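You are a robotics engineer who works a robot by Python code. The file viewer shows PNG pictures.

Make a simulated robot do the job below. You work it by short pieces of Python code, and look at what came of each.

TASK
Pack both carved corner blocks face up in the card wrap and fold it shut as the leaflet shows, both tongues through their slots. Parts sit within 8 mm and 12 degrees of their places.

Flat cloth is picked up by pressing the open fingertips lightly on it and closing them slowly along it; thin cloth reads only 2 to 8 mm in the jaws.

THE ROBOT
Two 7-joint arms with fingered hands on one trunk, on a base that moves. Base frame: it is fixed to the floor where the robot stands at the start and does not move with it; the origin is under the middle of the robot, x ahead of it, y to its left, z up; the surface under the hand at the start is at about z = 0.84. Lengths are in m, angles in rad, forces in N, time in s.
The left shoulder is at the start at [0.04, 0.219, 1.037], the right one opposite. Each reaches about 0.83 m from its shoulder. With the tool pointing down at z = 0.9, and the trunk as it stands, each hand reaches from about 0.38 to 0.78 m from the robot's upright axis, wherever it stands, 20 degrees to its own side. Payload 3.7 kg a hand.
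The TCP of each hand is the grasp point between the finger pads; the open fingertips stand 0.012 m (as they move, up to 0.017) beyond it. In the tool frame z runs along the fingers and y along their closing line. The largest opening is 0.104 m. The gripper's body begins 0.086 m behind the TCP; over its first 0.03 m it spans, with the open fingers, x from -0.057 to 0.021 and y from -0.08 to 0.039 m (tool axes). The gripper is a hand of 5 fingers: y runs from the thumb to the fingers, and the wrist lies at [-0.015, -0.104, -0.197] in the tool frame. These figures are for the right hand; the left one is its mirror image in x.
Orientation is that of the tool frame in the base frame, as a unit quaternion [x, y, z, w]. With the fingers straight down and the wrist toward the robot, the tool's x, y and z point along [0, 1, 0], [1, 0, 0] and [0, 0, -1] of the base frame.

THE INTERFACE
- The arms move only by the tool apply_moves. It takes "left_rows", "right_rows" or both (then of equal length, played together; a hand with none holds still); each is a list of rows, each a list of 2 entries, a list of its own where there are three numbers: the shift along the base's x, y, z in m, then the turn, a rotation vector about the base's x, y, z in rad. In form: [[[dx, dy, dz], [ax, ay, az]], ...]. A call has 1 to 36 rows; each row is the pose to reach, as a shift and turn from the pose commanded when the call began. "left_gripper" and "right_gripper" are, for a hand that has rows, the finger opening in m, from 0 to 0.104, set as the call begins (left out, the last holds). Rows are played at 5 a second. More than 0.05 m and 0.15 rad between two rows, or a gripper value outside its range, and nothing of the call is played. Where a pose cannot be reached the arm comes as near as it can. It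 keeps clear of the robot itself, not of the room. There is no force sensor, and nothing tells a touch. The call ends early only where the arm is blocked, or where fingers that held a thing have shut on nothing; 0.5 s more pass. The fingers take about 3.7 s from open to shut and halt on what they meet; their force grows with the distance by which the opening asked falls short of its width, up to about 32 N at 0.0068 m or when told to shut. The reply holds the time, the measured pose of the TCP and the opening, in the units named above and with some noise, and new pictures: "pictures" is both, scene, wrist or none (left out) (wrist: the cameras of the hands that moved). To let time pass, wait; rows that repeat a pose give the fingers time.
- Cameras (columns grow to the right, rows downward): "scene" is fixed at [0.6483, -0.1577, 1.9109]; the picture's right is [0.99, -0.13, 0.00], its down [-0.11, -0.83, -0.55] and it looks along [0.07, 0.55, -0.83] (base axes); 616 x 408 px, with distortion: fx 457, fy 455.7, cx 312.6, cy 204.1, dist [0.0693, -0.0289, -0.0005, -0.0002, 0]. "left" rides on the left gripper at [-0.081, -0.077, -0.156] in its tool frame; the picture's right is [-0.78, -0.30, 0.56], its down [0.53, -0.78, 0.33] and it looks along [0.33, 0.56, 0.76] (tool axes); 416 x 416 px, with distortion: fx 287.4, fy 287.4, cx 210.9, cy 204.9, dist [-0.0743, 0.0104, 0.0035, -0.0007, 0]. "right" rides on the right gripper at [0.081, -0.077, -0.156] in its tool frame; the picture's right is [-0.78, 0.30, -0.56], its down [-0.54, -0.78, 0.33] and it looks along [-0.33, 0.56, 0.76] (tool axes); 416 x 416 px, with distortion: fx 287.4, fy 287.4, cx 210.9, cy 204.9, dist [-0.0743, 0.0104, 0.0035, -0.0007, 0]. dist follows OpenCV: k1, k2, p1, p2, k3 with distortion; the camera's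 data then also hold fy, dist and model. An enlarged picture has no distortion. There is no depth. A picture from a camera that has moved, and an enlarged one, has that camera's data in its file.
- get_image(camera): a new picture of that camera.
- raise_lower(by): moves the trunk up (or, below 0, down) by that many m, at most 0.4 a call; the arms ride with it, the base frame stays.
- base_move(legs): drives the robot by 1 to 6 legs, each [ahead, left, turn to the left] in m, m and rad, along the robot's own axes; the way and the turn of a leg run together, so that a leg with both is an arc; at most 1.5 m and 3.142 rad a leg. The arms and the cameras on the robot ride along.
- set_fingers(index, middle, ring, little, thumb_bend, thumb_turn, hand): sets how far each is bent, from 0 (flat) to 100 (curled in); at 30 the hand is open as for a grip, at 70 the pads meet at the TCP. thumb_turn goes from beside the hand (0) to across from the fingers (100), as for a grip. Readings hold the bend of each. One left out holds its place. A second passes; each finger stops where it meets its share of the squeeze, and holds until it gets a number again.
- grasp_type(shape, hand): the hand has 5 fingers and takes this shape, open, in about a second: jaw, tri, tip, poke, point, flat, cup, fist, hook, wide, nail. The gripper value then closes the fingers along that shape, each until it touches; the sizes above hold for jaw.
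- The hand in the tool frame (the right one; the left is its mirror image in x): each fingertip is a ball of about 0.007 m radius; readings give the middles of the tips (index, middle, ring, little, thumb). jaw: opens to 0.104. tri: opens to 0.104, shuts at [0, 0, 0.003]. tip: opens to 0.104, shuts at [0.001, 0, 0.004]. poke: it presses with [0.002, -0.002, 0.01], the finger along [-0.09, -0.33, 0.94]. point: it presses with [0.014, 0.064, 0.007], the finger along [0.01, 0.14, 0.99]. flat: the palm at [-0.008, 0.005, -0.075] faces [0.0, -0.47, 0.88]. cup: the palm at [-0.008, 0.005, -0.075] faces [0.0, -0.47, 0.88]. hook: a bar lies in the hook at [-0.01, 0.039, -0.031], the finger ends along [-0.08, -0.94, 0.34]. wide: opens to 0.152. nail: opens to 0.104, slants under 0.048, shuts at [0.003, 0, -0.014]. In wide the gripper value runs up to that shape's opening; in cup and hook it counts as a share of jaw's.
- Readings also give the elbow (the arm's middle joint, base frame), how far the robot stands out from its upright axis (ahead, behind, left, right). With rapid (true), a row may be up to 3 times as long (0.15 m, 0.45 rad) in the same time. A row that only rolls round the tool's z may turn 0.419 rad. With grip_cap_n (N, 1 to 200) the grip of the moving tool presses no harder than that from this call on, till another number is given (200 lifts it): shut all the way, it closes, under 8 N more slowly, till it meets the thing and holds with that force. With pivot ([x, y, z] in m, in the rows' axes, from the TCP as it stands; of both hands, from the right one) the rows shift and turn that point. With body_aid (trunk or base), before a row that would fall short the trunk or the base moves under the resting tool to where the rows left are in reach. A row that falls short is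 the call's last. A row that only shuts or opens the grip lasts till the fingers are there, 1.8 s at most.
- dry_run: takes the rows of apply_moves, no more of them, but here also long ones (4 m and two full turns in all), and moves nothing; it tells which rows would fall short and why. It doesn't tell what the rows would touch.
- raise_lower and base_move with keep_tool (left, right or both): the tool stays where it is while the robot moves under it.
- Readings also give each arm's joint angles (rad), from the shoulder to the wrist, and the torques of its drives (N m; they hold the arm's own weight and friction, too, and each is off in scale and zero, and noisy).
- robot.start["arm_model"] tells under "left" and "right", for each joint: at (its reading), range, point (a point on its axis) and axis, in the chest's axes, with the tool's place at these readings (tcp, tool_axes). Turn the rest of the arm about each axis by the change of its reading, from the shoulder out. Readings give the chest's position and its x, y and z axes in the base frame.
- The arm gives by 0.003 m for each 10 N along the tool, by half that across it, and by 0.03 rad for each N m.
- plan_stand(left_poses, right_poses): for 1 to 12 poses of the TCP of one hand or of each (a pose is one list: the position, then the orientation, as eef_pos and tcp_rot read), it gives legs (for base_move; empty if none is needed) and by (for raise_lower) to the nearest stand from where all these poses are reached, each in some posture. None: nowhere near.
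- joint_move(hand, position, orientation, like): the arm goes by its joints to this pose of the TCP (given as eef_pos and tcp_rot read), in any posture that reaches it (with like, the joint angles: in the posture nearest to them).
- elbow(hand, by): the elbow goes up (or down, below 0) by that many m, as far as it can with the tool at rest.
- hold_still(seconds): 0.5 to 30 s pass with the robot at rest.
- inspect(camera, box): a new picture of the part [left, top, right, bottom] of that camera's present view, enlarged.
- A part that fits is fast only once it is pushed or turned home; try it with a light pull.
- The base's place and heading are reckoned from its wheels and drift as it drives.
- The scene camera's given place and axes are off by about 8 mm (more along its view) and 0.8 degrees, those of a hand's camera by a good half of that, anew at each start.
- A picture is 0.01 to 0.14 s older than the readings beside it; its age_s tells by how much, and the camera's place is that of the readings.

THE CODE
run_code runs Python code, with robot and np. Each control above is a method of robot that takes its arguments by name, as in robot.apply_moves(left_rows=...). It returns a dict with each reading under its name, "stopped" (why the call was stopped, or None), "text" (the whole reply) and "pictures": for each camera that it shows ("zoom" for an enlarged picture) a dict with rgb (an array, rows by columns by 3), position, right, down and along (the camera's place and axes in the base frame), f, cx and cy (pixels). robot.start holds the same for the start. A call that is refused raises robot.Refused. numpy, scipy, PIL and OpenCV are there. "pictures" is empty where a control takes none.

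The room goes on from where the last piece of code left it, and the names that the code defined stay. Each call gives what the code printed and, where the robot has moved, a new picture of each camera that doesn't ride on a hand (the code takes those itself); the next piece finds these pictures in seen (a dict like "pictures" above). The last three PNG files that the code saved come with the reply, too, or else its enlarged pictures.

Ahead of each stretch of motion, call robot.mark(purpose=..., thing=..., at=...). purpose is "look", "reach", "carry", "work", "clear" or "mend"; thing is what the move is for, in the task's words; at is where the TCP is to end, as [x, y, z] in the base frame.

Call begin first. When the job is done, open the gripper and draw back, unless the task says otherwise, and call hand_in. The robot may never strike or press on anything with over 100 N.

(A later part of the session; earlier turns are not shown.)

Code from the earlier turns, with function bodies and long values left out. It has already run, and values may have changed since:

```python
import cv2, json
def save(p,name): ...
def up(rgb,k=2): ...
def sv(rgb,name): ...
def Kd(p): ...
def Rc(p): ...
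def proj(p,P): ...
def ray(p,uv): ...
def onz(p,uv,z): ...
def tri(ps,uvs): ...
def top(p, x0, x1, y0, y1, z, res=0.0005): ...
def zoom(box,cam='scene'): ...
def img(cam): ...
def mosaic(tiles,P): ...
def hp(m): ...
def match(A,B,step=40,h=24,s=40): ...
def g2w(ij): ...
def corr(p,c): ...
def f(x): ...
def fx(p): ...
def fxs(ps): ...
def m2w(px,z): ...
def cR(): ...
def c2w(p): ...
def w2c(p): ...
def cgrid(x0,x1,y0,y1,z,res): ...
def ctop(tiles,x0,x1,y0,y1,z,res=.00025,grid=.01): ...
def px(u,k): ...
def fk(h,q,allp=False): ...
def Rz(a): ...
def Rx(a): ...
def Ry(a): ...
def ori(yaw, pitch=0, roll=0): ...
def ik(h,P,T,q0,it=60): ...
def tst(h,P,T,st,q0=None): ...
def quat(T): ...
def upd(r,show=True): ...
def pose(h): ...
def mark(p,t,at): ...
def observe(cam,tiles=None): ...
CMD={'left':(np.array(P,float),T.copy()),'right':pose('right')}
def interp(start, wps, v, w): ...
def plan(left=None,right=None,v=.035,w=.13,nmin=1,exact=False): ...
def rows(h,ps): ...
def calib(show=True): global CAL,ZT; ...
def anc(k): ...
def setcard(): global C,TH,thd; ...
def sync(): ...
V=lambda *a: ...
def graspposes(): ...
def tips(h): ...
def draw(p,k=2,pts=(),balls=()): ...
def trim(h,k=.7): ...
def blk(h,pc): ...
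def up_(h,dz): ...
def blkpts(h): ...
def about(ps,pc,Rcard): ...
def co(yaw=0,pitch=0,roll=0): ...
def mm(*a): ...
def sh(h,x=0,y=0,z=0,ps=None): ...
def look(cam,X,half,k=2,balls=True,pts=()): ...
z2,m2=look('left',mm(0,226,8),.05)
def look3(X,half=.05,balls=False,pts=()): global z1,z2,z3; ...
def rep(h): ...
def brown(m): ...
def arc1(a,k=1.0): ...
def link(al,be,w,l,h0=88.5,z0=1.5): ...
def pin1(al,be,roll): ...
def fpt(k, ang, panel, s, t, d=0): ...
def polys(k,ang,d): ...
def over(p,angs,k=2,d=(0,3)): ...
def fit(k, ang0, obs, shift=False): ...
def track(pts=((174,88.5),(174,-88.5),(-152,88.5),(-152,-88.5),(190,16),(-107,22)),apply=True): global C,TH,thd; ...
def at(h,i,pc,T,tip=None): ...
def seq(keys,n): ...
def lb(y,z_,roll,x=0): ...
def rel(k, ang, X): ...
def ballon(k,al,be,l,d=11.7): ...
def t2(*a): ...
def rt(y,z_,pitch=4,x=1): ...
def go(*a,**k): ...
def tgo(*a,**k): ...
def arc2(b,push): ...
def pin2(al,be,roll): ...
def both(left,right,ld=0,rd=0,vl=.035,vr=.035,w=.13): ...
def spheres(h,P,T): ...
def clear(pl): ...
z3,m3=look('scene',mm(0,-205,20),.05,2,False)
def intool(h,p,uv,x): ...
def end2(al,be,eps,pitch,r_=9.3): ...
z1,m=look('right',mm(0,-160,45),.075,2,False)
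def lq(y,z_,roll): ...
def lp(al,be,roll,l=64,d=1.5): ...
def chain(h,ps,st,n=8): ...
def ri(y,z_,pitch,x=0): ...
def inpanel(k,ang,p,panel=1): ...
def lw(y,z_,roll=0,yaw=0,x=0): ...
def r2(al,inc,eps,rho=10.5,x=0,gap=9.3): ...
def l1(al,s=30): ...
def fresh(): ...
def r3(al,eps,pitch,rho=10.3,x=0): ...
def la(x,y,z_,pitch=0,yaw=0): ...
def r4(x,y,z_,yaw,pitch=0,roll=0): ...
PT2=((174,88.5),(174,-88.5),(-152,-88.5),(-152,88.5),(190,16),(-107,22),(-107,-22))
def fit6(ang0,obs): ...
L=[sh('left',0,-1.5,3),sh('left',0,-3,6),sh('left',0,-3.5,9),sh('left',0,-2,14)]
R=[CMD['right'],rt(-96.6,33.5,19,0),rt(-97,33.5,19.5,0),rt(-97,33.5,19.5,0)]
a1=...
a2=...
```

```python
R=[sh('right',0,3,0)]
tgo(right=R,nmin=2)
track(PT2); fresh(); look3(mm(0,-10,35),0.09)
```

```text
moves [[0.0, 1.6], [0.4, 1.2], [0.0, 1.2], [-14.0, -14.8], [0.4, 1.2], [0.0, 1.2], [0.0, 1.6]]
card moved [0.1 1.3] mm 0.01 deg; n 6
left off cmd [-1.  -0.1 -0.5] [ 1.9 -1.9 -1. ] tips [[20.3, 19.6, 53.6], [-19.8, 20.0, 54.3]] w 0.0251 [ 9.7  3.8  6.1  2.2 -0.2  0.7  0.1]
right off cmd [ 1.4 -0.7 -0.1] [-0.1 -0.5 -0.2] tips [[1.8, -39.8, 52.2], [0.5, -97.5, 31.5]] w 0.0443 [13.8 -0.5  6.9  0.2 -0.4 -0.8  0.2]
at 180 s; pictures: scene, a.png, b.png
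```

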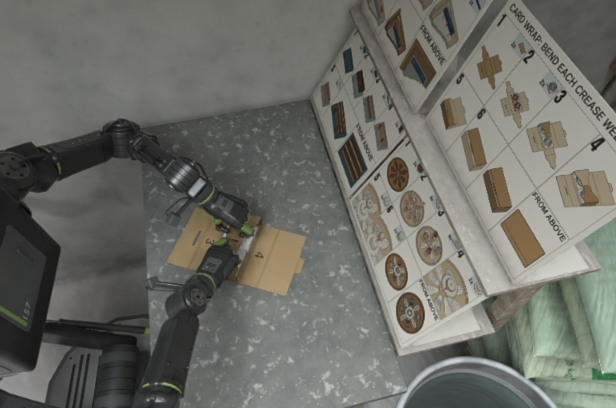

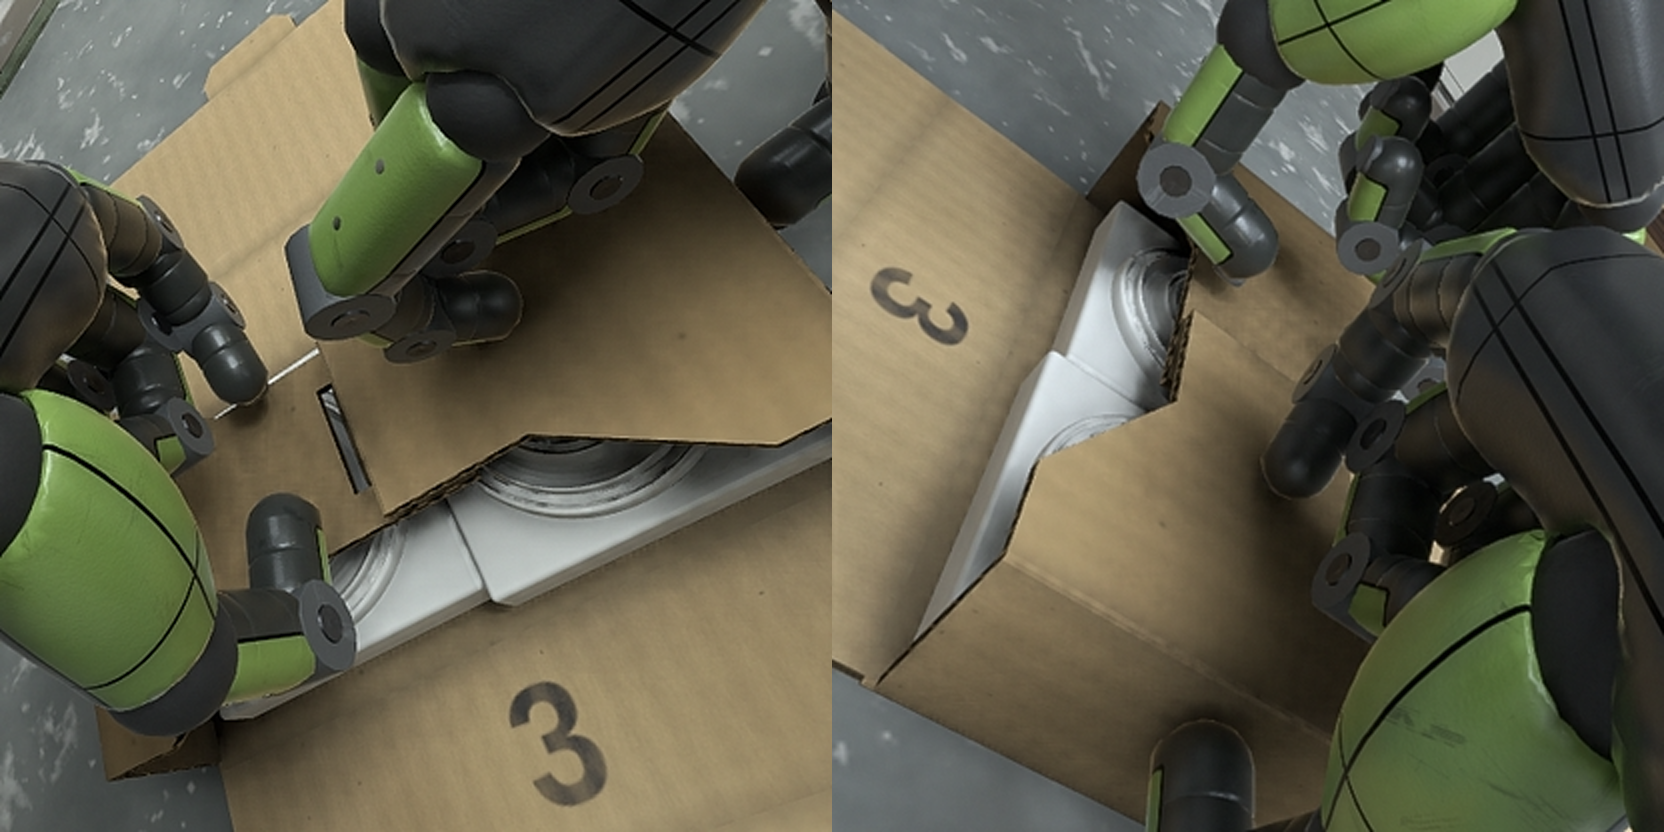

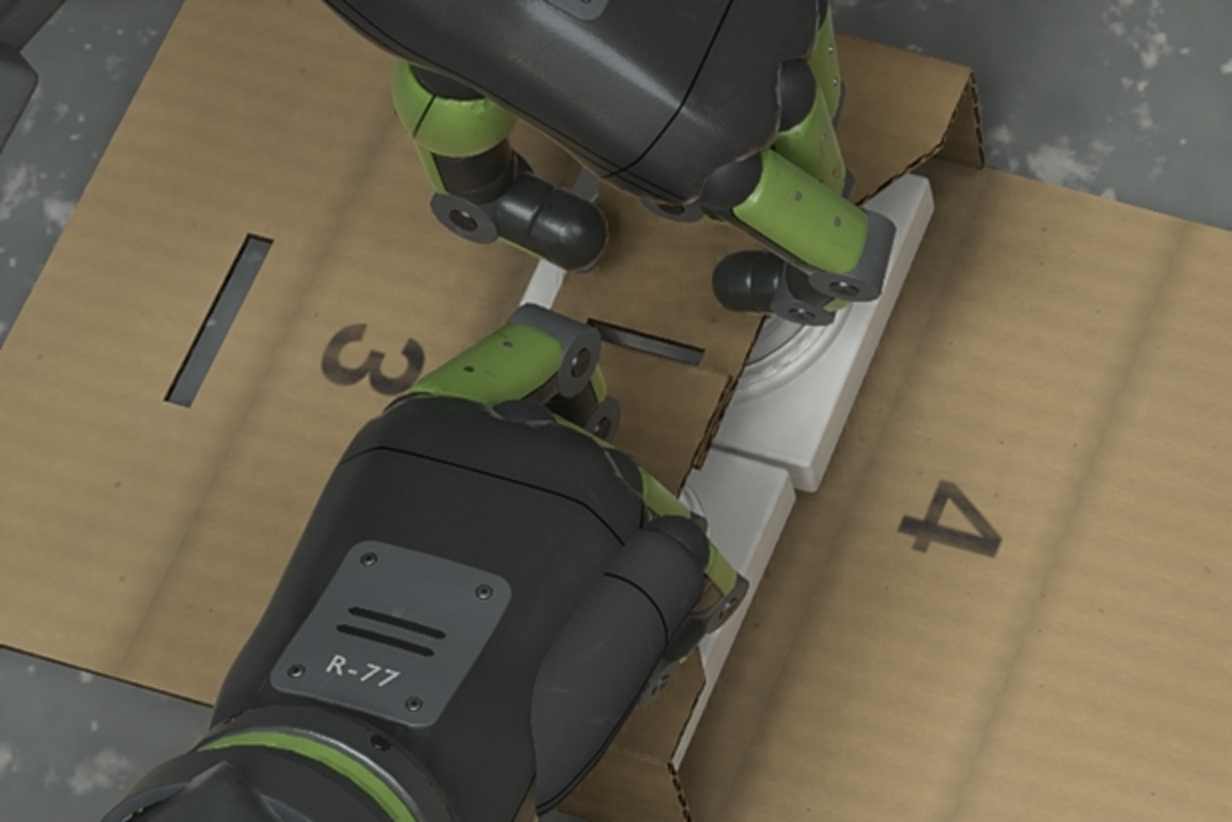

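```python
a1=fit(1,[90,95],[(z3,(972,69),1,0,45.3,3),(z3,(984,166),0,0,45.3,3),(z3,(704,350),1,84.3,13.8,3),(z3,(589,320),1,84.3,-13.8,3),(z3,(702,468),1,110.8,23.2,3),(z2,(317,391),1,84.3,13.8,3),(z2,(357,494),1,84.3,-13.8,3),(z2,(478,476),1,110.8,-23.2,3),(z2,(106,777),1,0,-45.3,3),(z1,(330,101),1,0,-45.3,3)])
a2=fit(2,[85,95],[(z1,(175,553),1,0,-45.3,3),(z1,(208,461),1,20.3,-45.3,3),(z1,(345,401),1,54.5,-23.2,3),(z1,(362,309),1,89,-23.2,3),(z3,(729,376),1,89,23.2,3),(z3,(668,763),1,0,45.3,3),(z2,(385,515),1,89,-23.2,3),(z2,(526,434),1,54.5,-23.2,3),(z2,(779,443),1,20.3,-45.3,3)])
print(inpanel(1,a1,[fpt(2,list(a2)+[71],2,s,0,1.5) for s in(0,15.2)]))
za,ma=look('right',mm(-15,-10,40),.03,2,False)
R=[sh('right',0,-2.5,2.5)]
mark('clear','flap 2',R[-1][0])
tgo(right=R,nmin=2)
track(PT2); fresh(); look3(mm(0,-10,35),0.09); zb,mb=look('right',mm(-15,-10,40),.03,2,False); sv(np.hstack([ma,mb]),'c.png')
```

```text
flap 1 angles [85.  96.1] shift [ 0.8 -0.1] res mm [ 0.2  0.6  0.8  0.2  0.   0.6 -0.2  0.2 -0.7 -0.1 -0.1  0.4 -0.4  0.3 -0.4  0.3  0.1  1.   0.3  0.1]
flap 2 angles [90.3 89.8] shift [0.6 0. ] res mm [ 0.2  0.2  0.2  0.1  0.3  0.7  0.8 -0.1 -0.1  0.3 -0.3  0.2 -0.2  0.5  0.8  0.5 -0.4  1.3]
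[[91.   0.   7. ]
 [86.3  0.  -7.5]]
  moves [[0.0, 0.8], [0.4, 0.4], [-12.4, 15.6], [0.4, 0.4], [0.0, 0.0], [0.0, 0.4]]
card moved [0.2 0.3] mm 0.07 deg; n 5
left off cmd [-1.  -0.1 -0.5] [ 2.  -1.8 -1. ] tips [[20.2, 19.2, 53.6], [-20.0, 19.7, 54.3]] w 0.0251 [ 9.7  4.   5.7  2.7 -0.1  0.7  0.1]
right off cmd [-0.1 -0.5  0.8] [-0.1  1.2 -0.2] tips [[0.8, -41.8, 55.2], [1.1, -98.6, 36.1]] w 0.045 [14.5  0.   6.3  0.2 -0.2 -0.8  0.1]
at 181 s; pictures: scene, a.png, b.png, c.png
```

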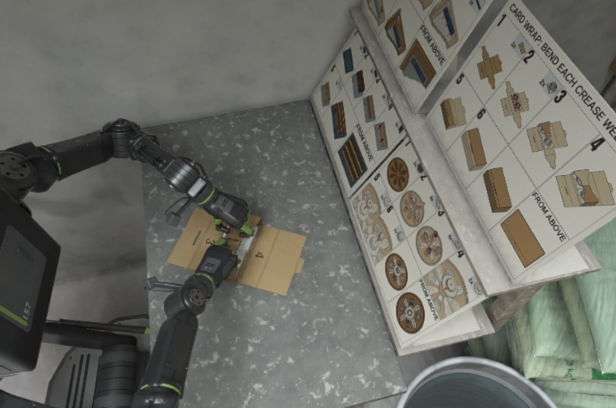

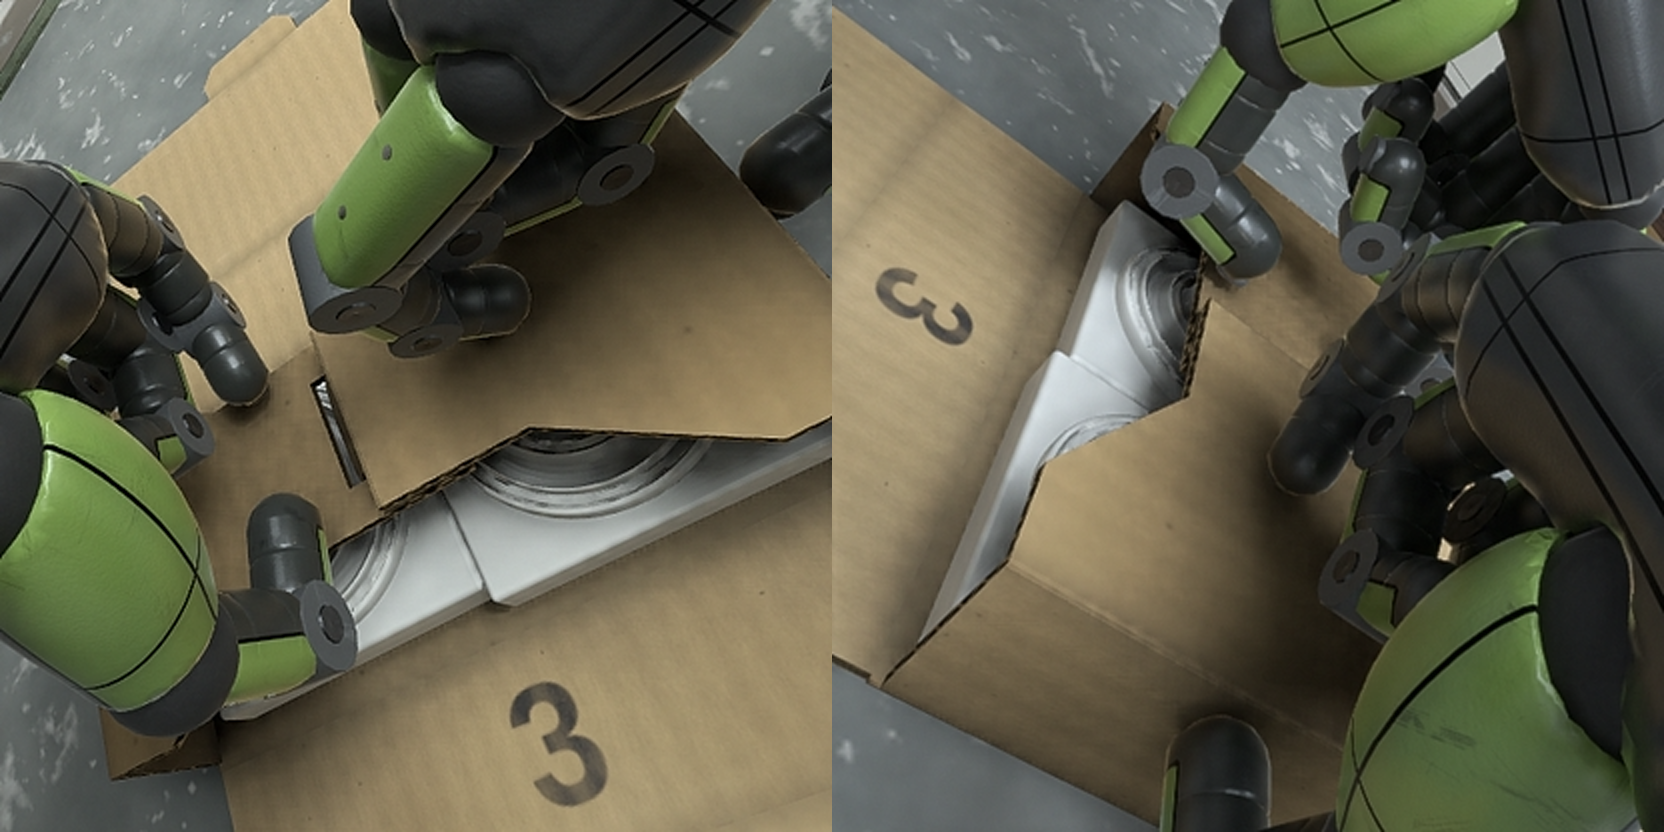

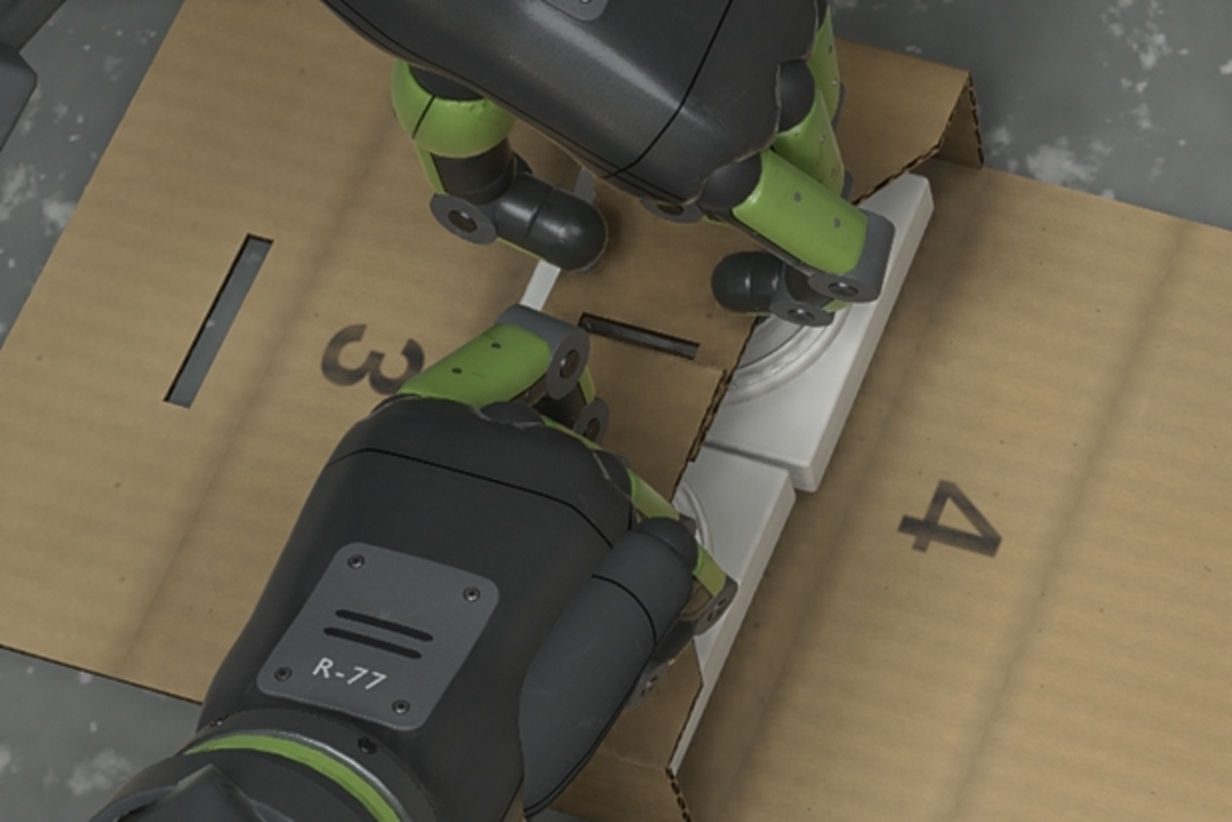

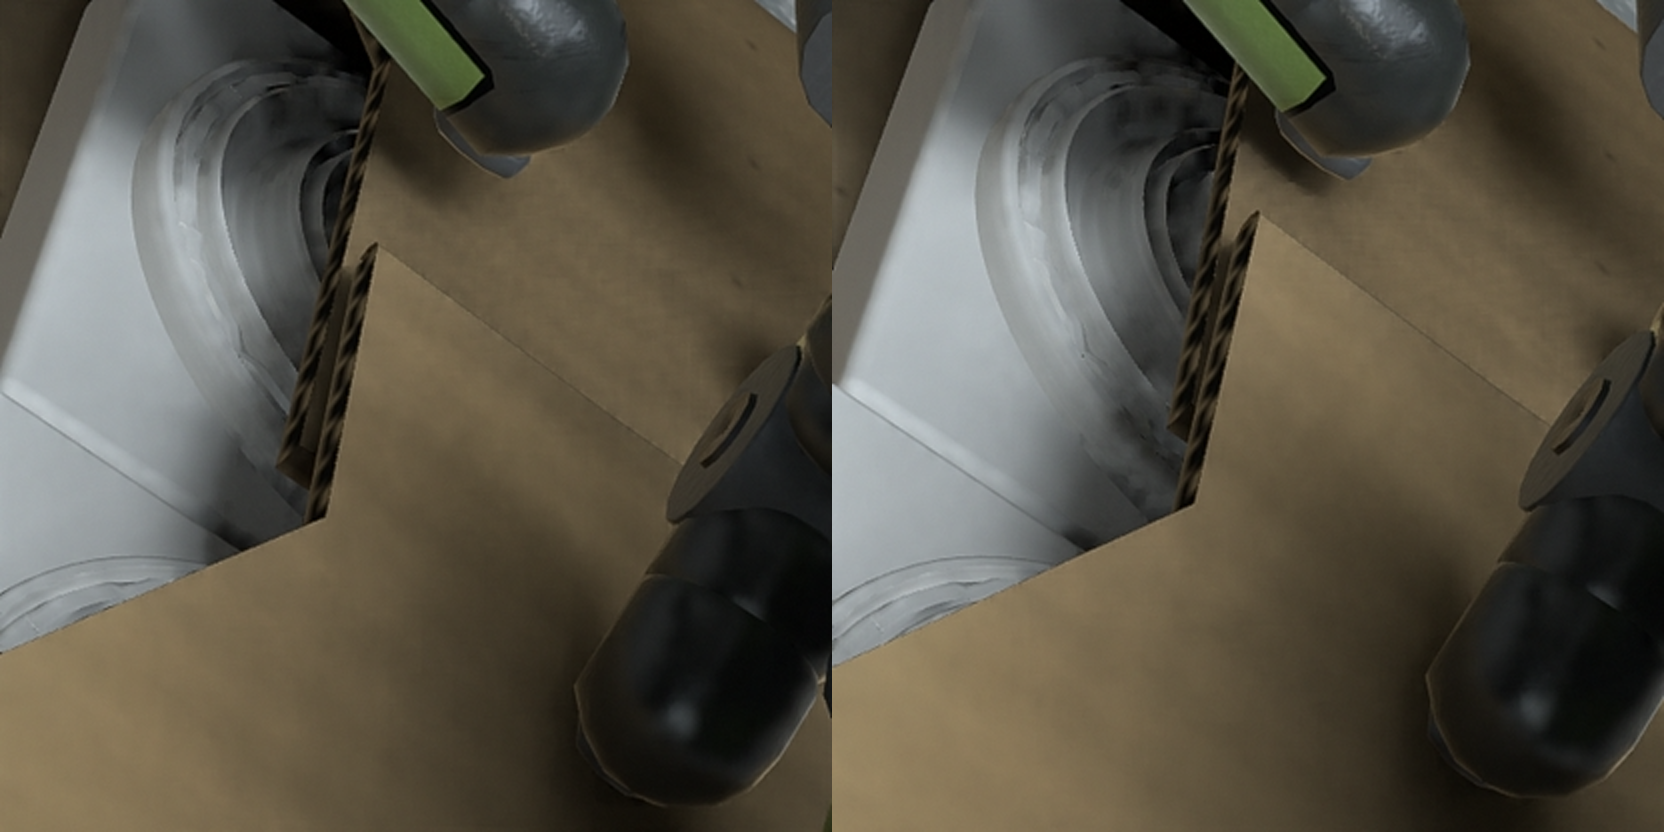

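```python
L=[la(-1,50,58),la(-1,84,58),la(-1,108,52),la(-1,107,36),la(-1,100,32),la(-1,96.5,32)]
Rr=sh('right',0,1.5,-3); R=[sh('right',0,.7,-1.5)]+[Rr]*5
mark('work','tongue of flap 2',L[-1][0])
tgo(left=L,right=R,exact=True)
track(PT2); fresh(); look3(mm(0,0,35),0.11); zb,mb=look('right',mm(-15,-10,40),.03,2,False); za,ma=look('left',mm(0,0,40),.03,2,False); sv(np.hstack([ma,mb]),'c.png')
```

```text
moves [[0.0, 0.0], [0.0, 0.0], [0.0, 0.0], [-0.4, 0.4], [0.0, 0.0], [-0.4, 0.0], [0.0, 0.4]]
card moved [-0.1  0.1] mm -0.02 deg; n 7
left off cmd [ 0.1 -1.1 -0.6] [ 2.6 -0.8 -2.2] tips [[20.9, 96.8, 29.0], [-19.2, 97.2, 30.2]] w 0.0251 [9.4 5.3 6.1 2.7 0.1 0.8 0.2]
right off cmd [ 0.2 -0.5  0.6] [-0.7 -0.4  0.5] tips [[0.8, -41.2, 52.5], [-0.0, -98.6, 33.2]] w 0.0465 [14.   0.3  6.2  0.6 -0.2 -0.8  0.1]
at 183 s; pictures: scene, a.png, b.png, c.png
```

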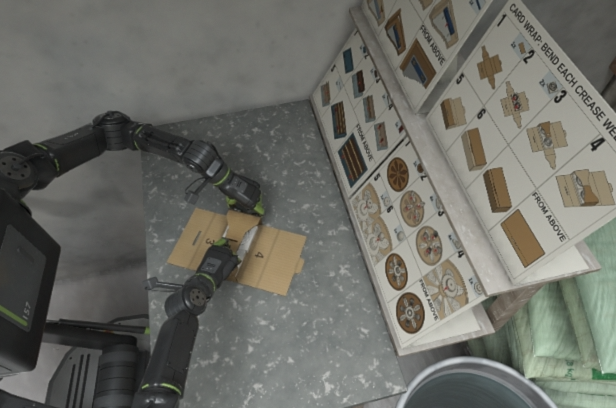

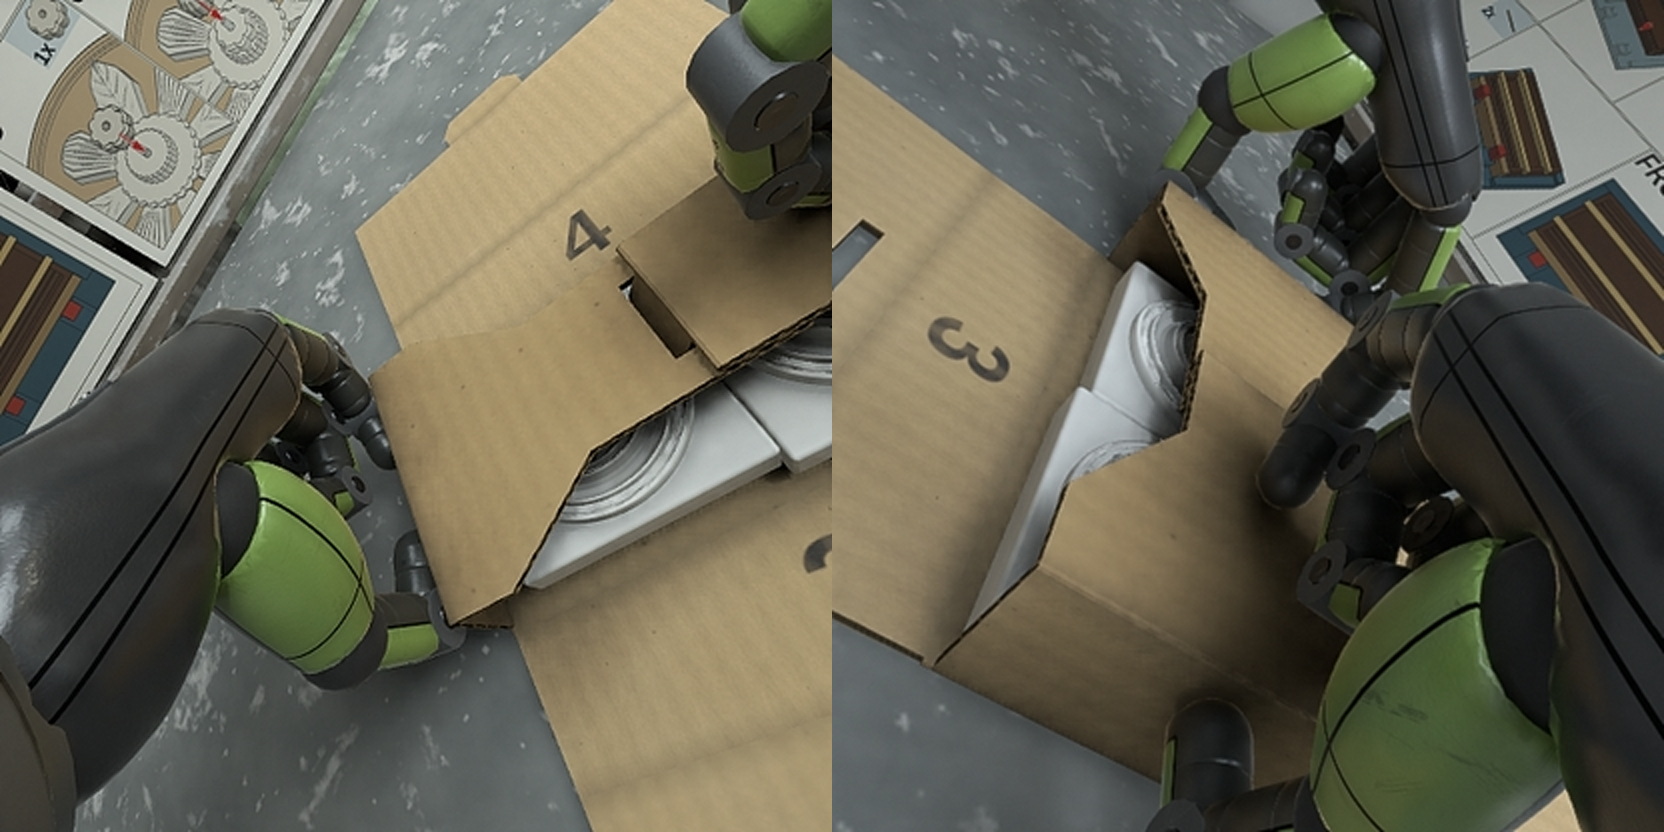

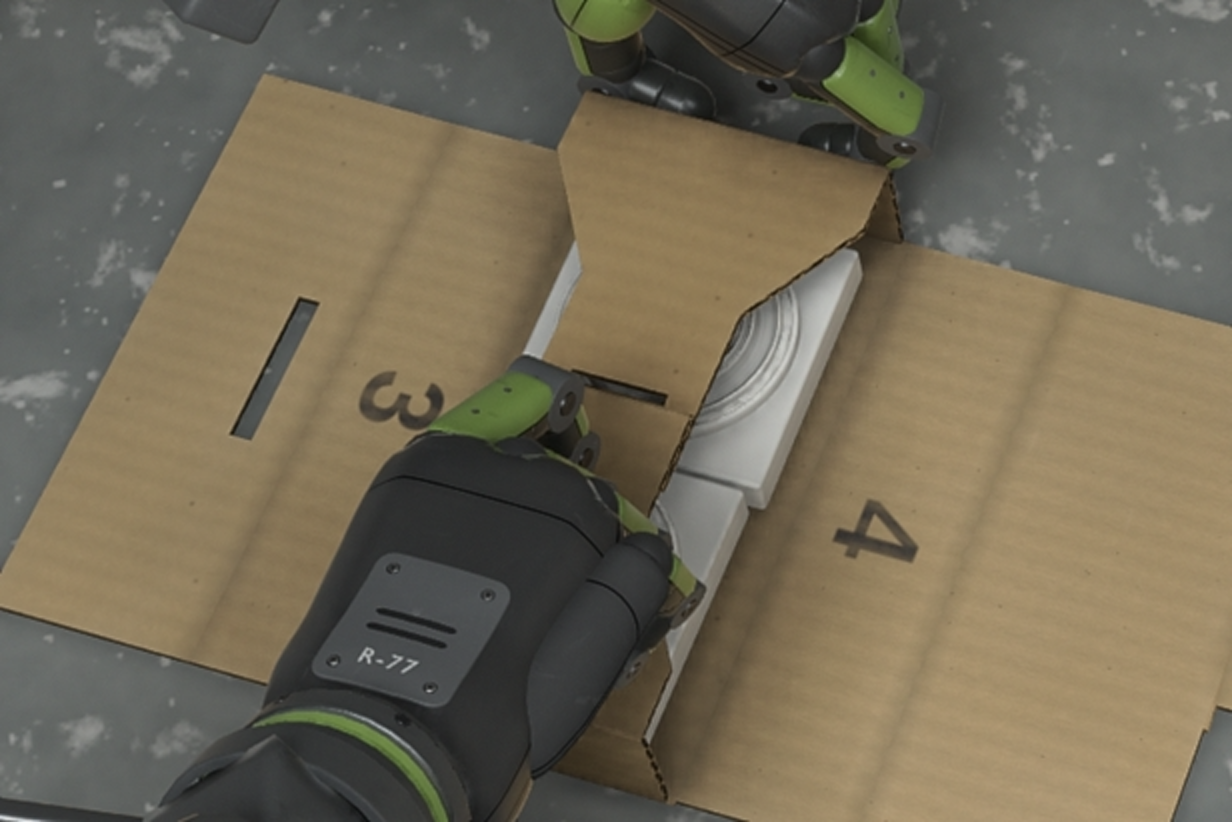

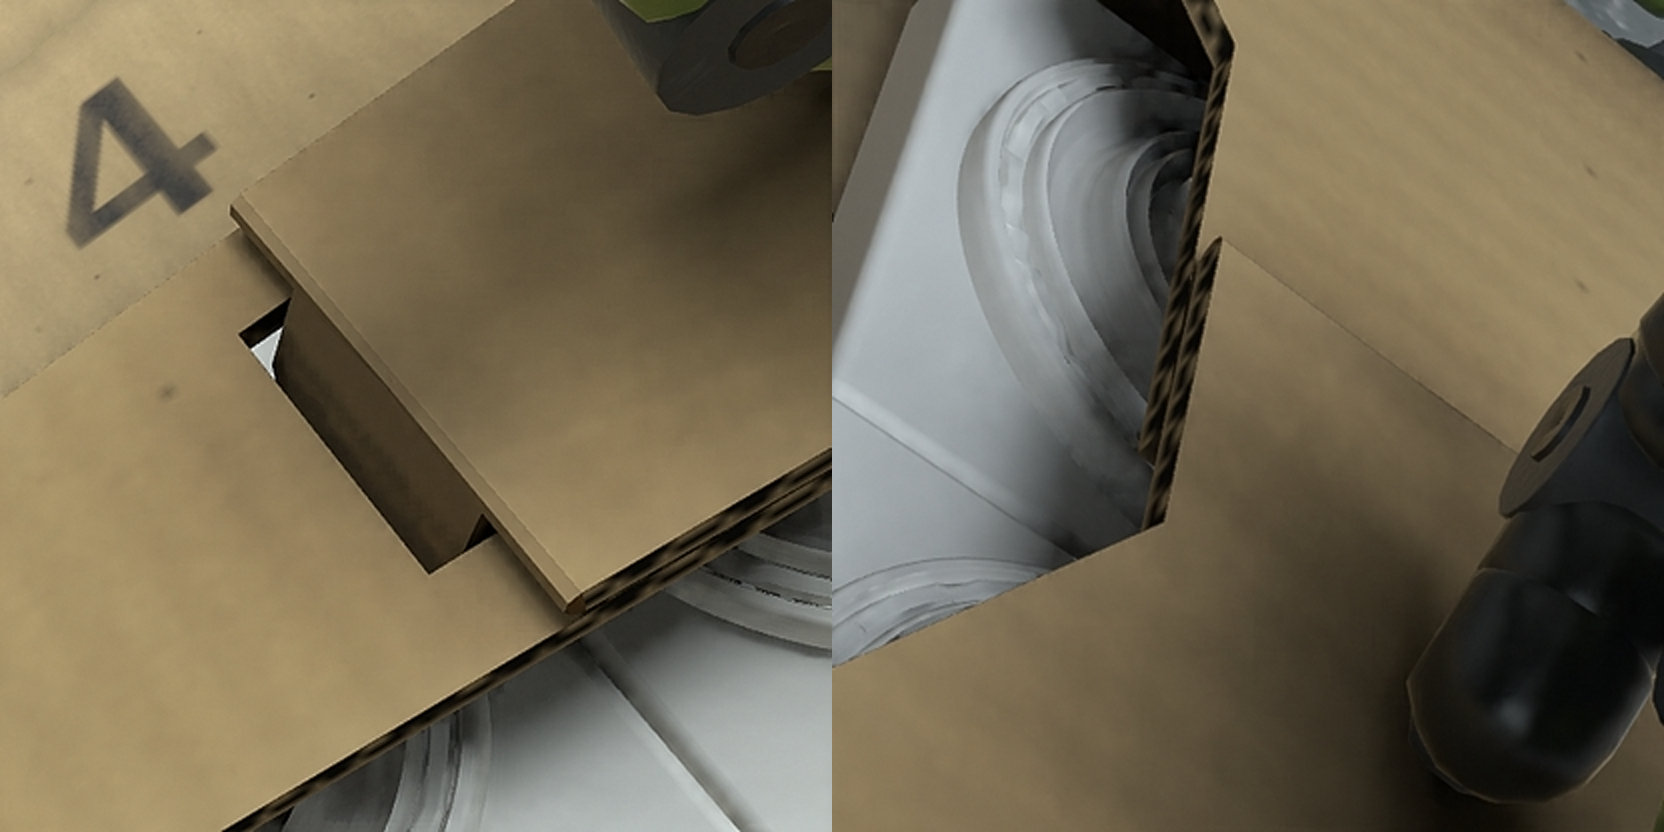

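```python
a1=fit(1,[90,95],[(z3,(892,169),1,0,45.3,3),(z3,(903,240),0,0,45.3,3),(z3,(667,394),1,84.3,13.8,3),(z3,(739,316),1,55.3,23.2,3),(z2,(618,287),1,84.3,13.8,3),(z2,(676,358),1,84.3,-13.8,3),(z2,(591,450),1,55.3,-23.2,3),(z2,(448,624),1,0,-45.3,3),(z1,(336,182),1,0,-45.3,3)])
a2=fit(2,[85,95],[(z1,(209,562),1,0,-45.3,3),(z1,(235,484),1,20.3,-45.3,3),(z1,(357,429),1,54.5,-23.2,3),(z1,(371,348),1,89,-23.2,3),(z3,(694,416),1,89,23.2,3),(z3,(643,737),1,0,45.3,3),(z2,(719,369),1,89,-23.2,3),(z2,(617,247),1,89,23.2,3)])
print(inpanel(1,a1,[fpt(2,list(a2)+[71],2,s,0,1.5) for s in(0,15.2)]))
L=[sh('left',0,-2,0)]*3+[sh('left',0,3,0),sh('left',0,9,1)]; R=[sh('right',0,.3,-1)]*3+[sh('right',0,-1,1.5),sh('right',0,-4,5)]
tgo(left=L,right=R,exact=True)
track(PT2); fresh(); look3(mm(0,0,35),0.11); zb,mb=look('right',mm(-15,-10,40),.03,2,False); za,ma=look('left',mm(0,0,40),.03,2,False); sv(np.hstack([ma,mb]),'c.png')
```

```text
flap 1 angles [89.1 89.2] shift [ 0.5 -0.1] res mm [-0.6  0.4  0.6  0.2 -0.   0.1  0.4 -0.4  0.4 -0.5  0.2  0.1 -0.   0.5  0.2  1.1  1.2 -0.4]
flap 2 angles [88.6 90.6] shift [0.4 0. ] res mm [ 0.6 -0.5  0.9 -0.7 -0.2  0.6  0.5  0.5 -0.9 -0.1 -0.6 -0.3  0.4  0.3  0.  -0.1]
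[[ 89.7   0.    4. ]
 [ 84.2   0.  -10.2]]
  moves [[0.0, 0.0], [0.0, -0.4], [0.0, -0.4], [-0.4, 0.0], [0.0, 0.0], [0.0, -0.4], [0.0, 0.0]]
card moved [-0.1 -0.2] mm 0.02 deg; n 7
left off cmd [ 1.4 -0.7 -1. ] [ 0.5 -0.5 -0.5] tips [[20.6, 106.3, 30.6], [-19.9, 105.2, 31.9]] w 0.0249 [10.   5.4  6.4  2.6 -0.1  0.7  0.1]
right off cmd [0.4 0.3 0.3] [ 0.7 -0.9 -0.8] tips [[1.6, -44.8, 56.6], [2.0, -102.1, 37.8]] w 0.0463 [14.6 -0.6  6.3  0.  -0.2 -0.8  0.1]
at 184 s; pictures: scene, a.png, b.png, c.png
```

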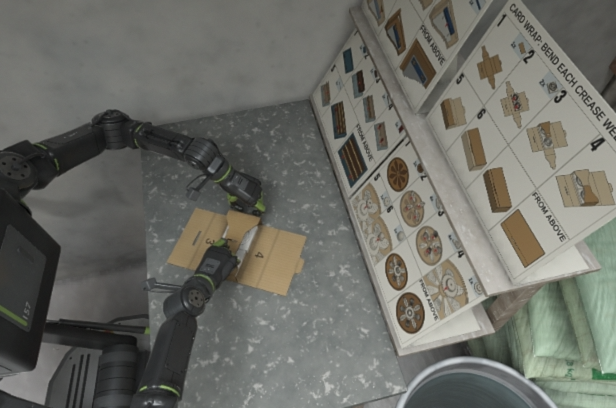

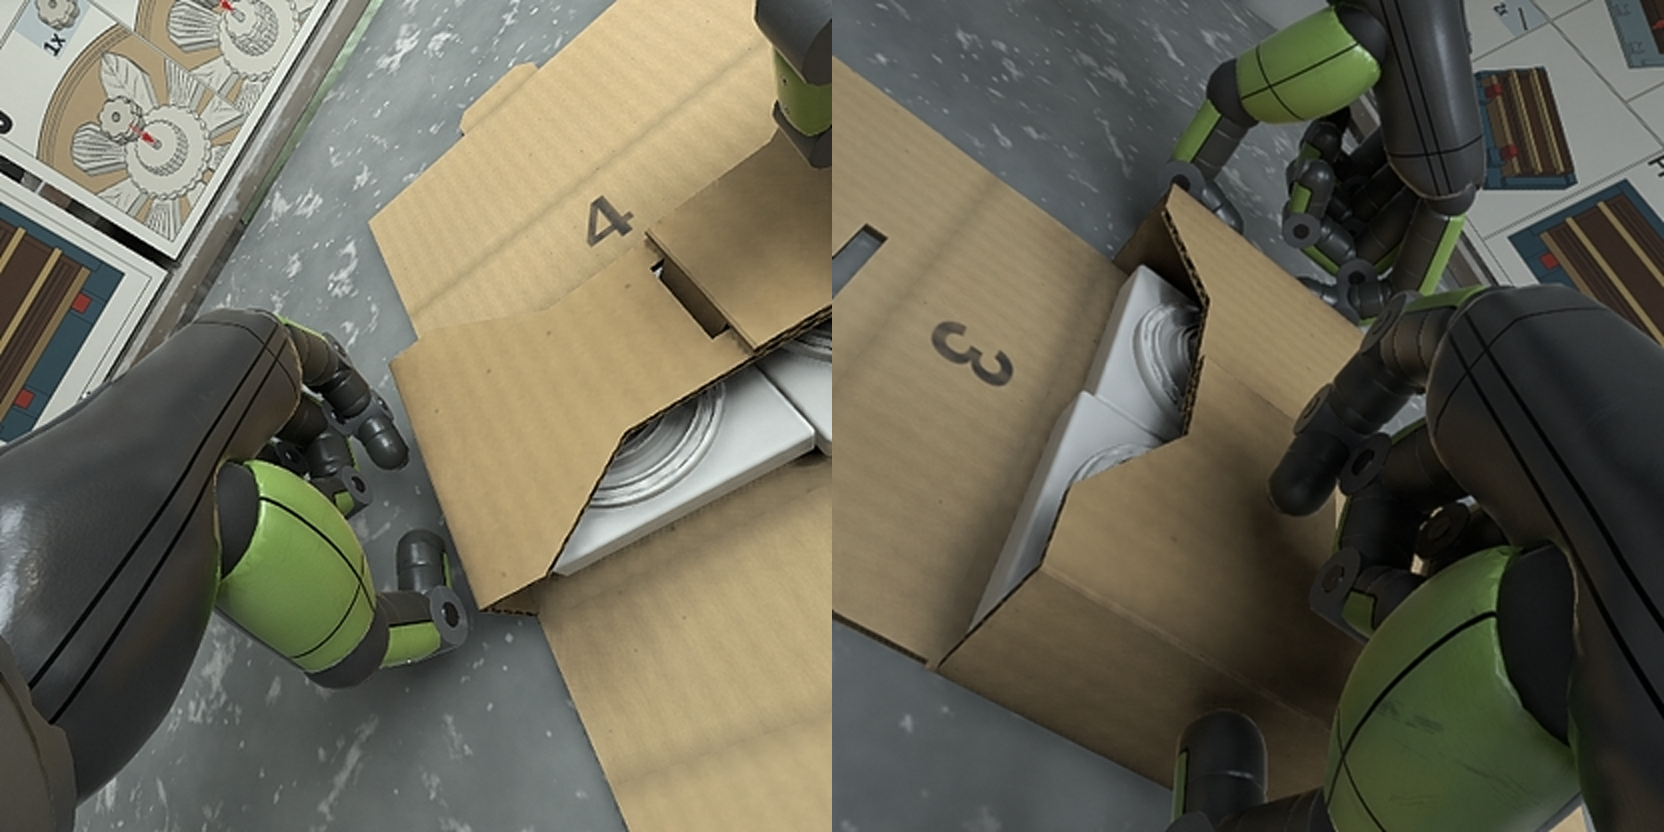

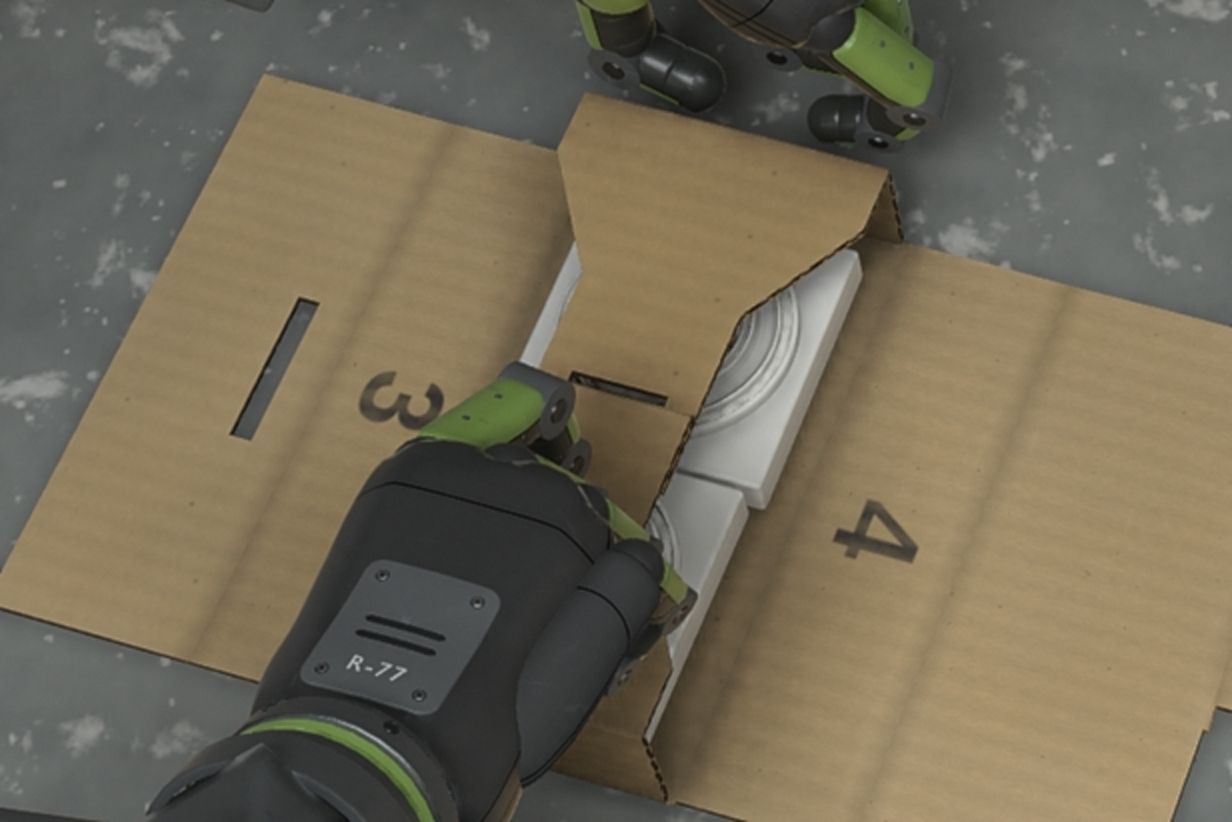

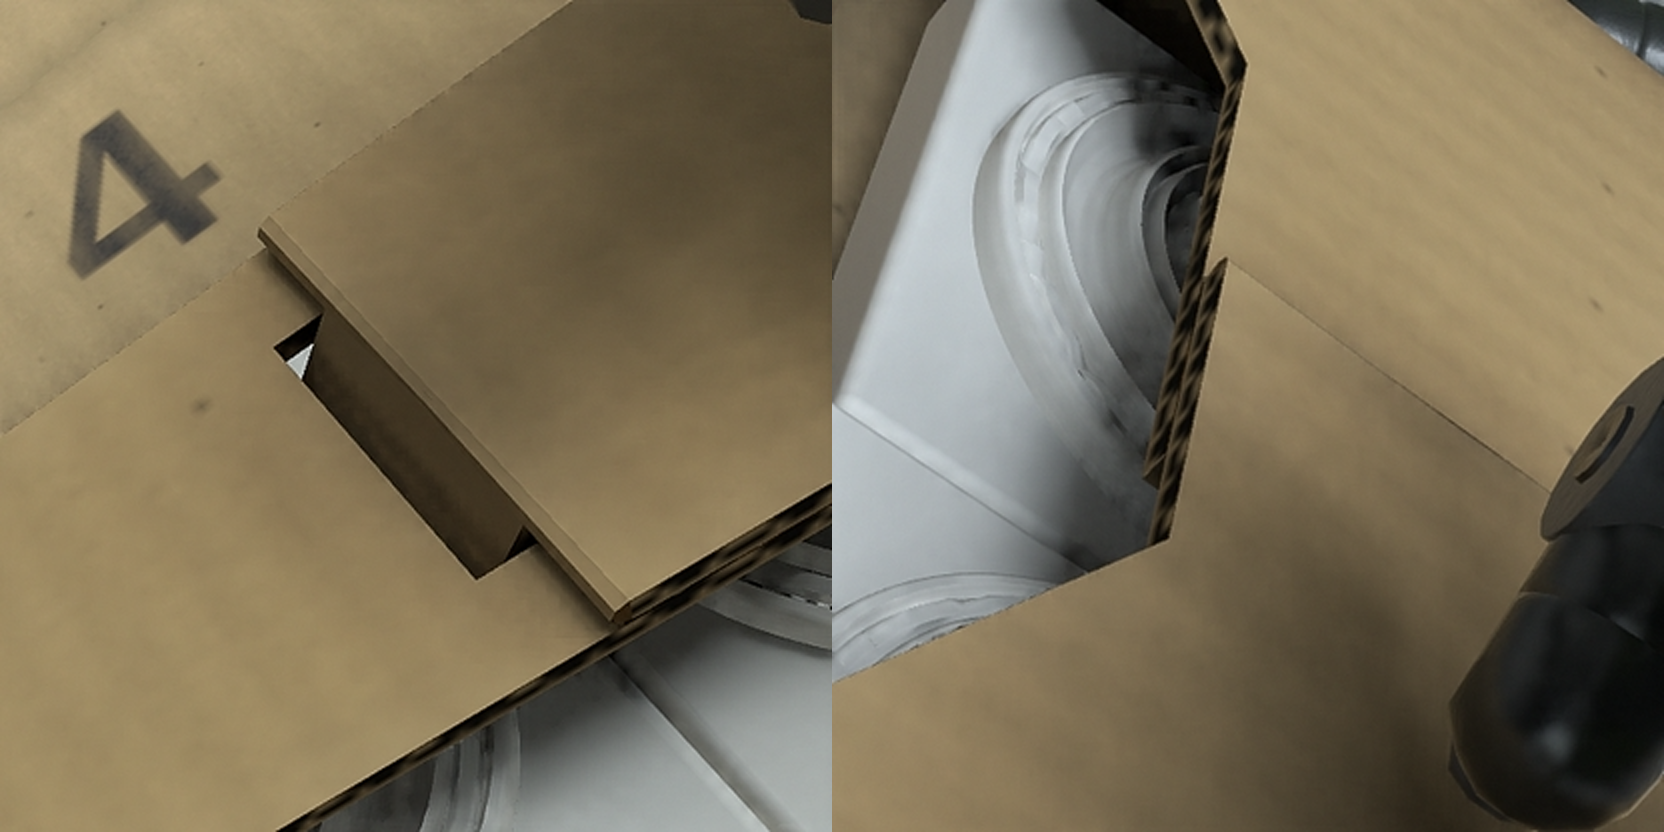

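```python
zt,mt=look('left',mm(0,1,39),.017,2,False); zs,ms=look('scene',mm(0,1,39),.02,2,False)
a1=fit(1,[90,90],[(za,(274,347),1,84.3,13.8,3),(za,(477,579),1,84.3,-13.8,3),(z2,(478,610),1,0,-45.3,3),(z2,(622,431),1,55.3,-23.2,3),(z3,(892,169),1,0,45.3,3),(z3,(667,394),1,84.3,13.8,3)])
a2=fit(2,[90,90],[(za,(270,217),1,89,23.2,3),(za,(630,601),1,89,-23.2,3),(z3,(694,416),1,89,23.2,3),(z3,(643,737),1,0,45.3,3),(z1,(211,566),1,0,-45.3,3),(z1,(372,354),1,89,-23.2,3)])
m=mt.copy()
for g,c in((60,(255,0,0)),(75,(0,255,0)),(90,(0,160,255))):
    for t in(-13.1,13.1):
        u=(proj(fx(zt),np.array([mm(*fpt(2,list(a2)+[g],2,s,t,3)) for s in(0,8)]))+.5)*2-.5; cv2.line(m,tuple(np.round(u[0]).astype(int)),tuple(np.round(u[1]).astype(int)),c,1,cv2.LINE_AA); d=u[1]-u[0]; print(g,t,np.round(np.degrees(np.arctan2(-d[0],d[1])),1))
sv(np.hstack([np.clip(mt*1.5,0,255).astype(np.uint8),m]),'a.png'); sv(np.clip(ms*1.4,0,255).astype(np.uint8),'b.png')
```

```text
flap 1 angles [88.3 90.7] shift [0.2 0. ] res mm [-0.3 -0.  -0.6 -0.1  0.2 -0.3  0.3  0.4 -0.7 -0.  -0.   0.2]
flap 2 angles [88.3 91.6] shift [0.8 0. ] res mm [-0.3 -0.4 -0.4 -0.2 -0.6  0.8 -0.4  0.2 -0.2 -1.4 -0.2 -0. ]
60 -13.1 29.0
60 13.1 20.0
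75 -13.1 13.3
75 13.1 3.9
90 -13.1 -13.7
90 13.1 -19.7
at 184 s; pictures: a.png, b.png
```

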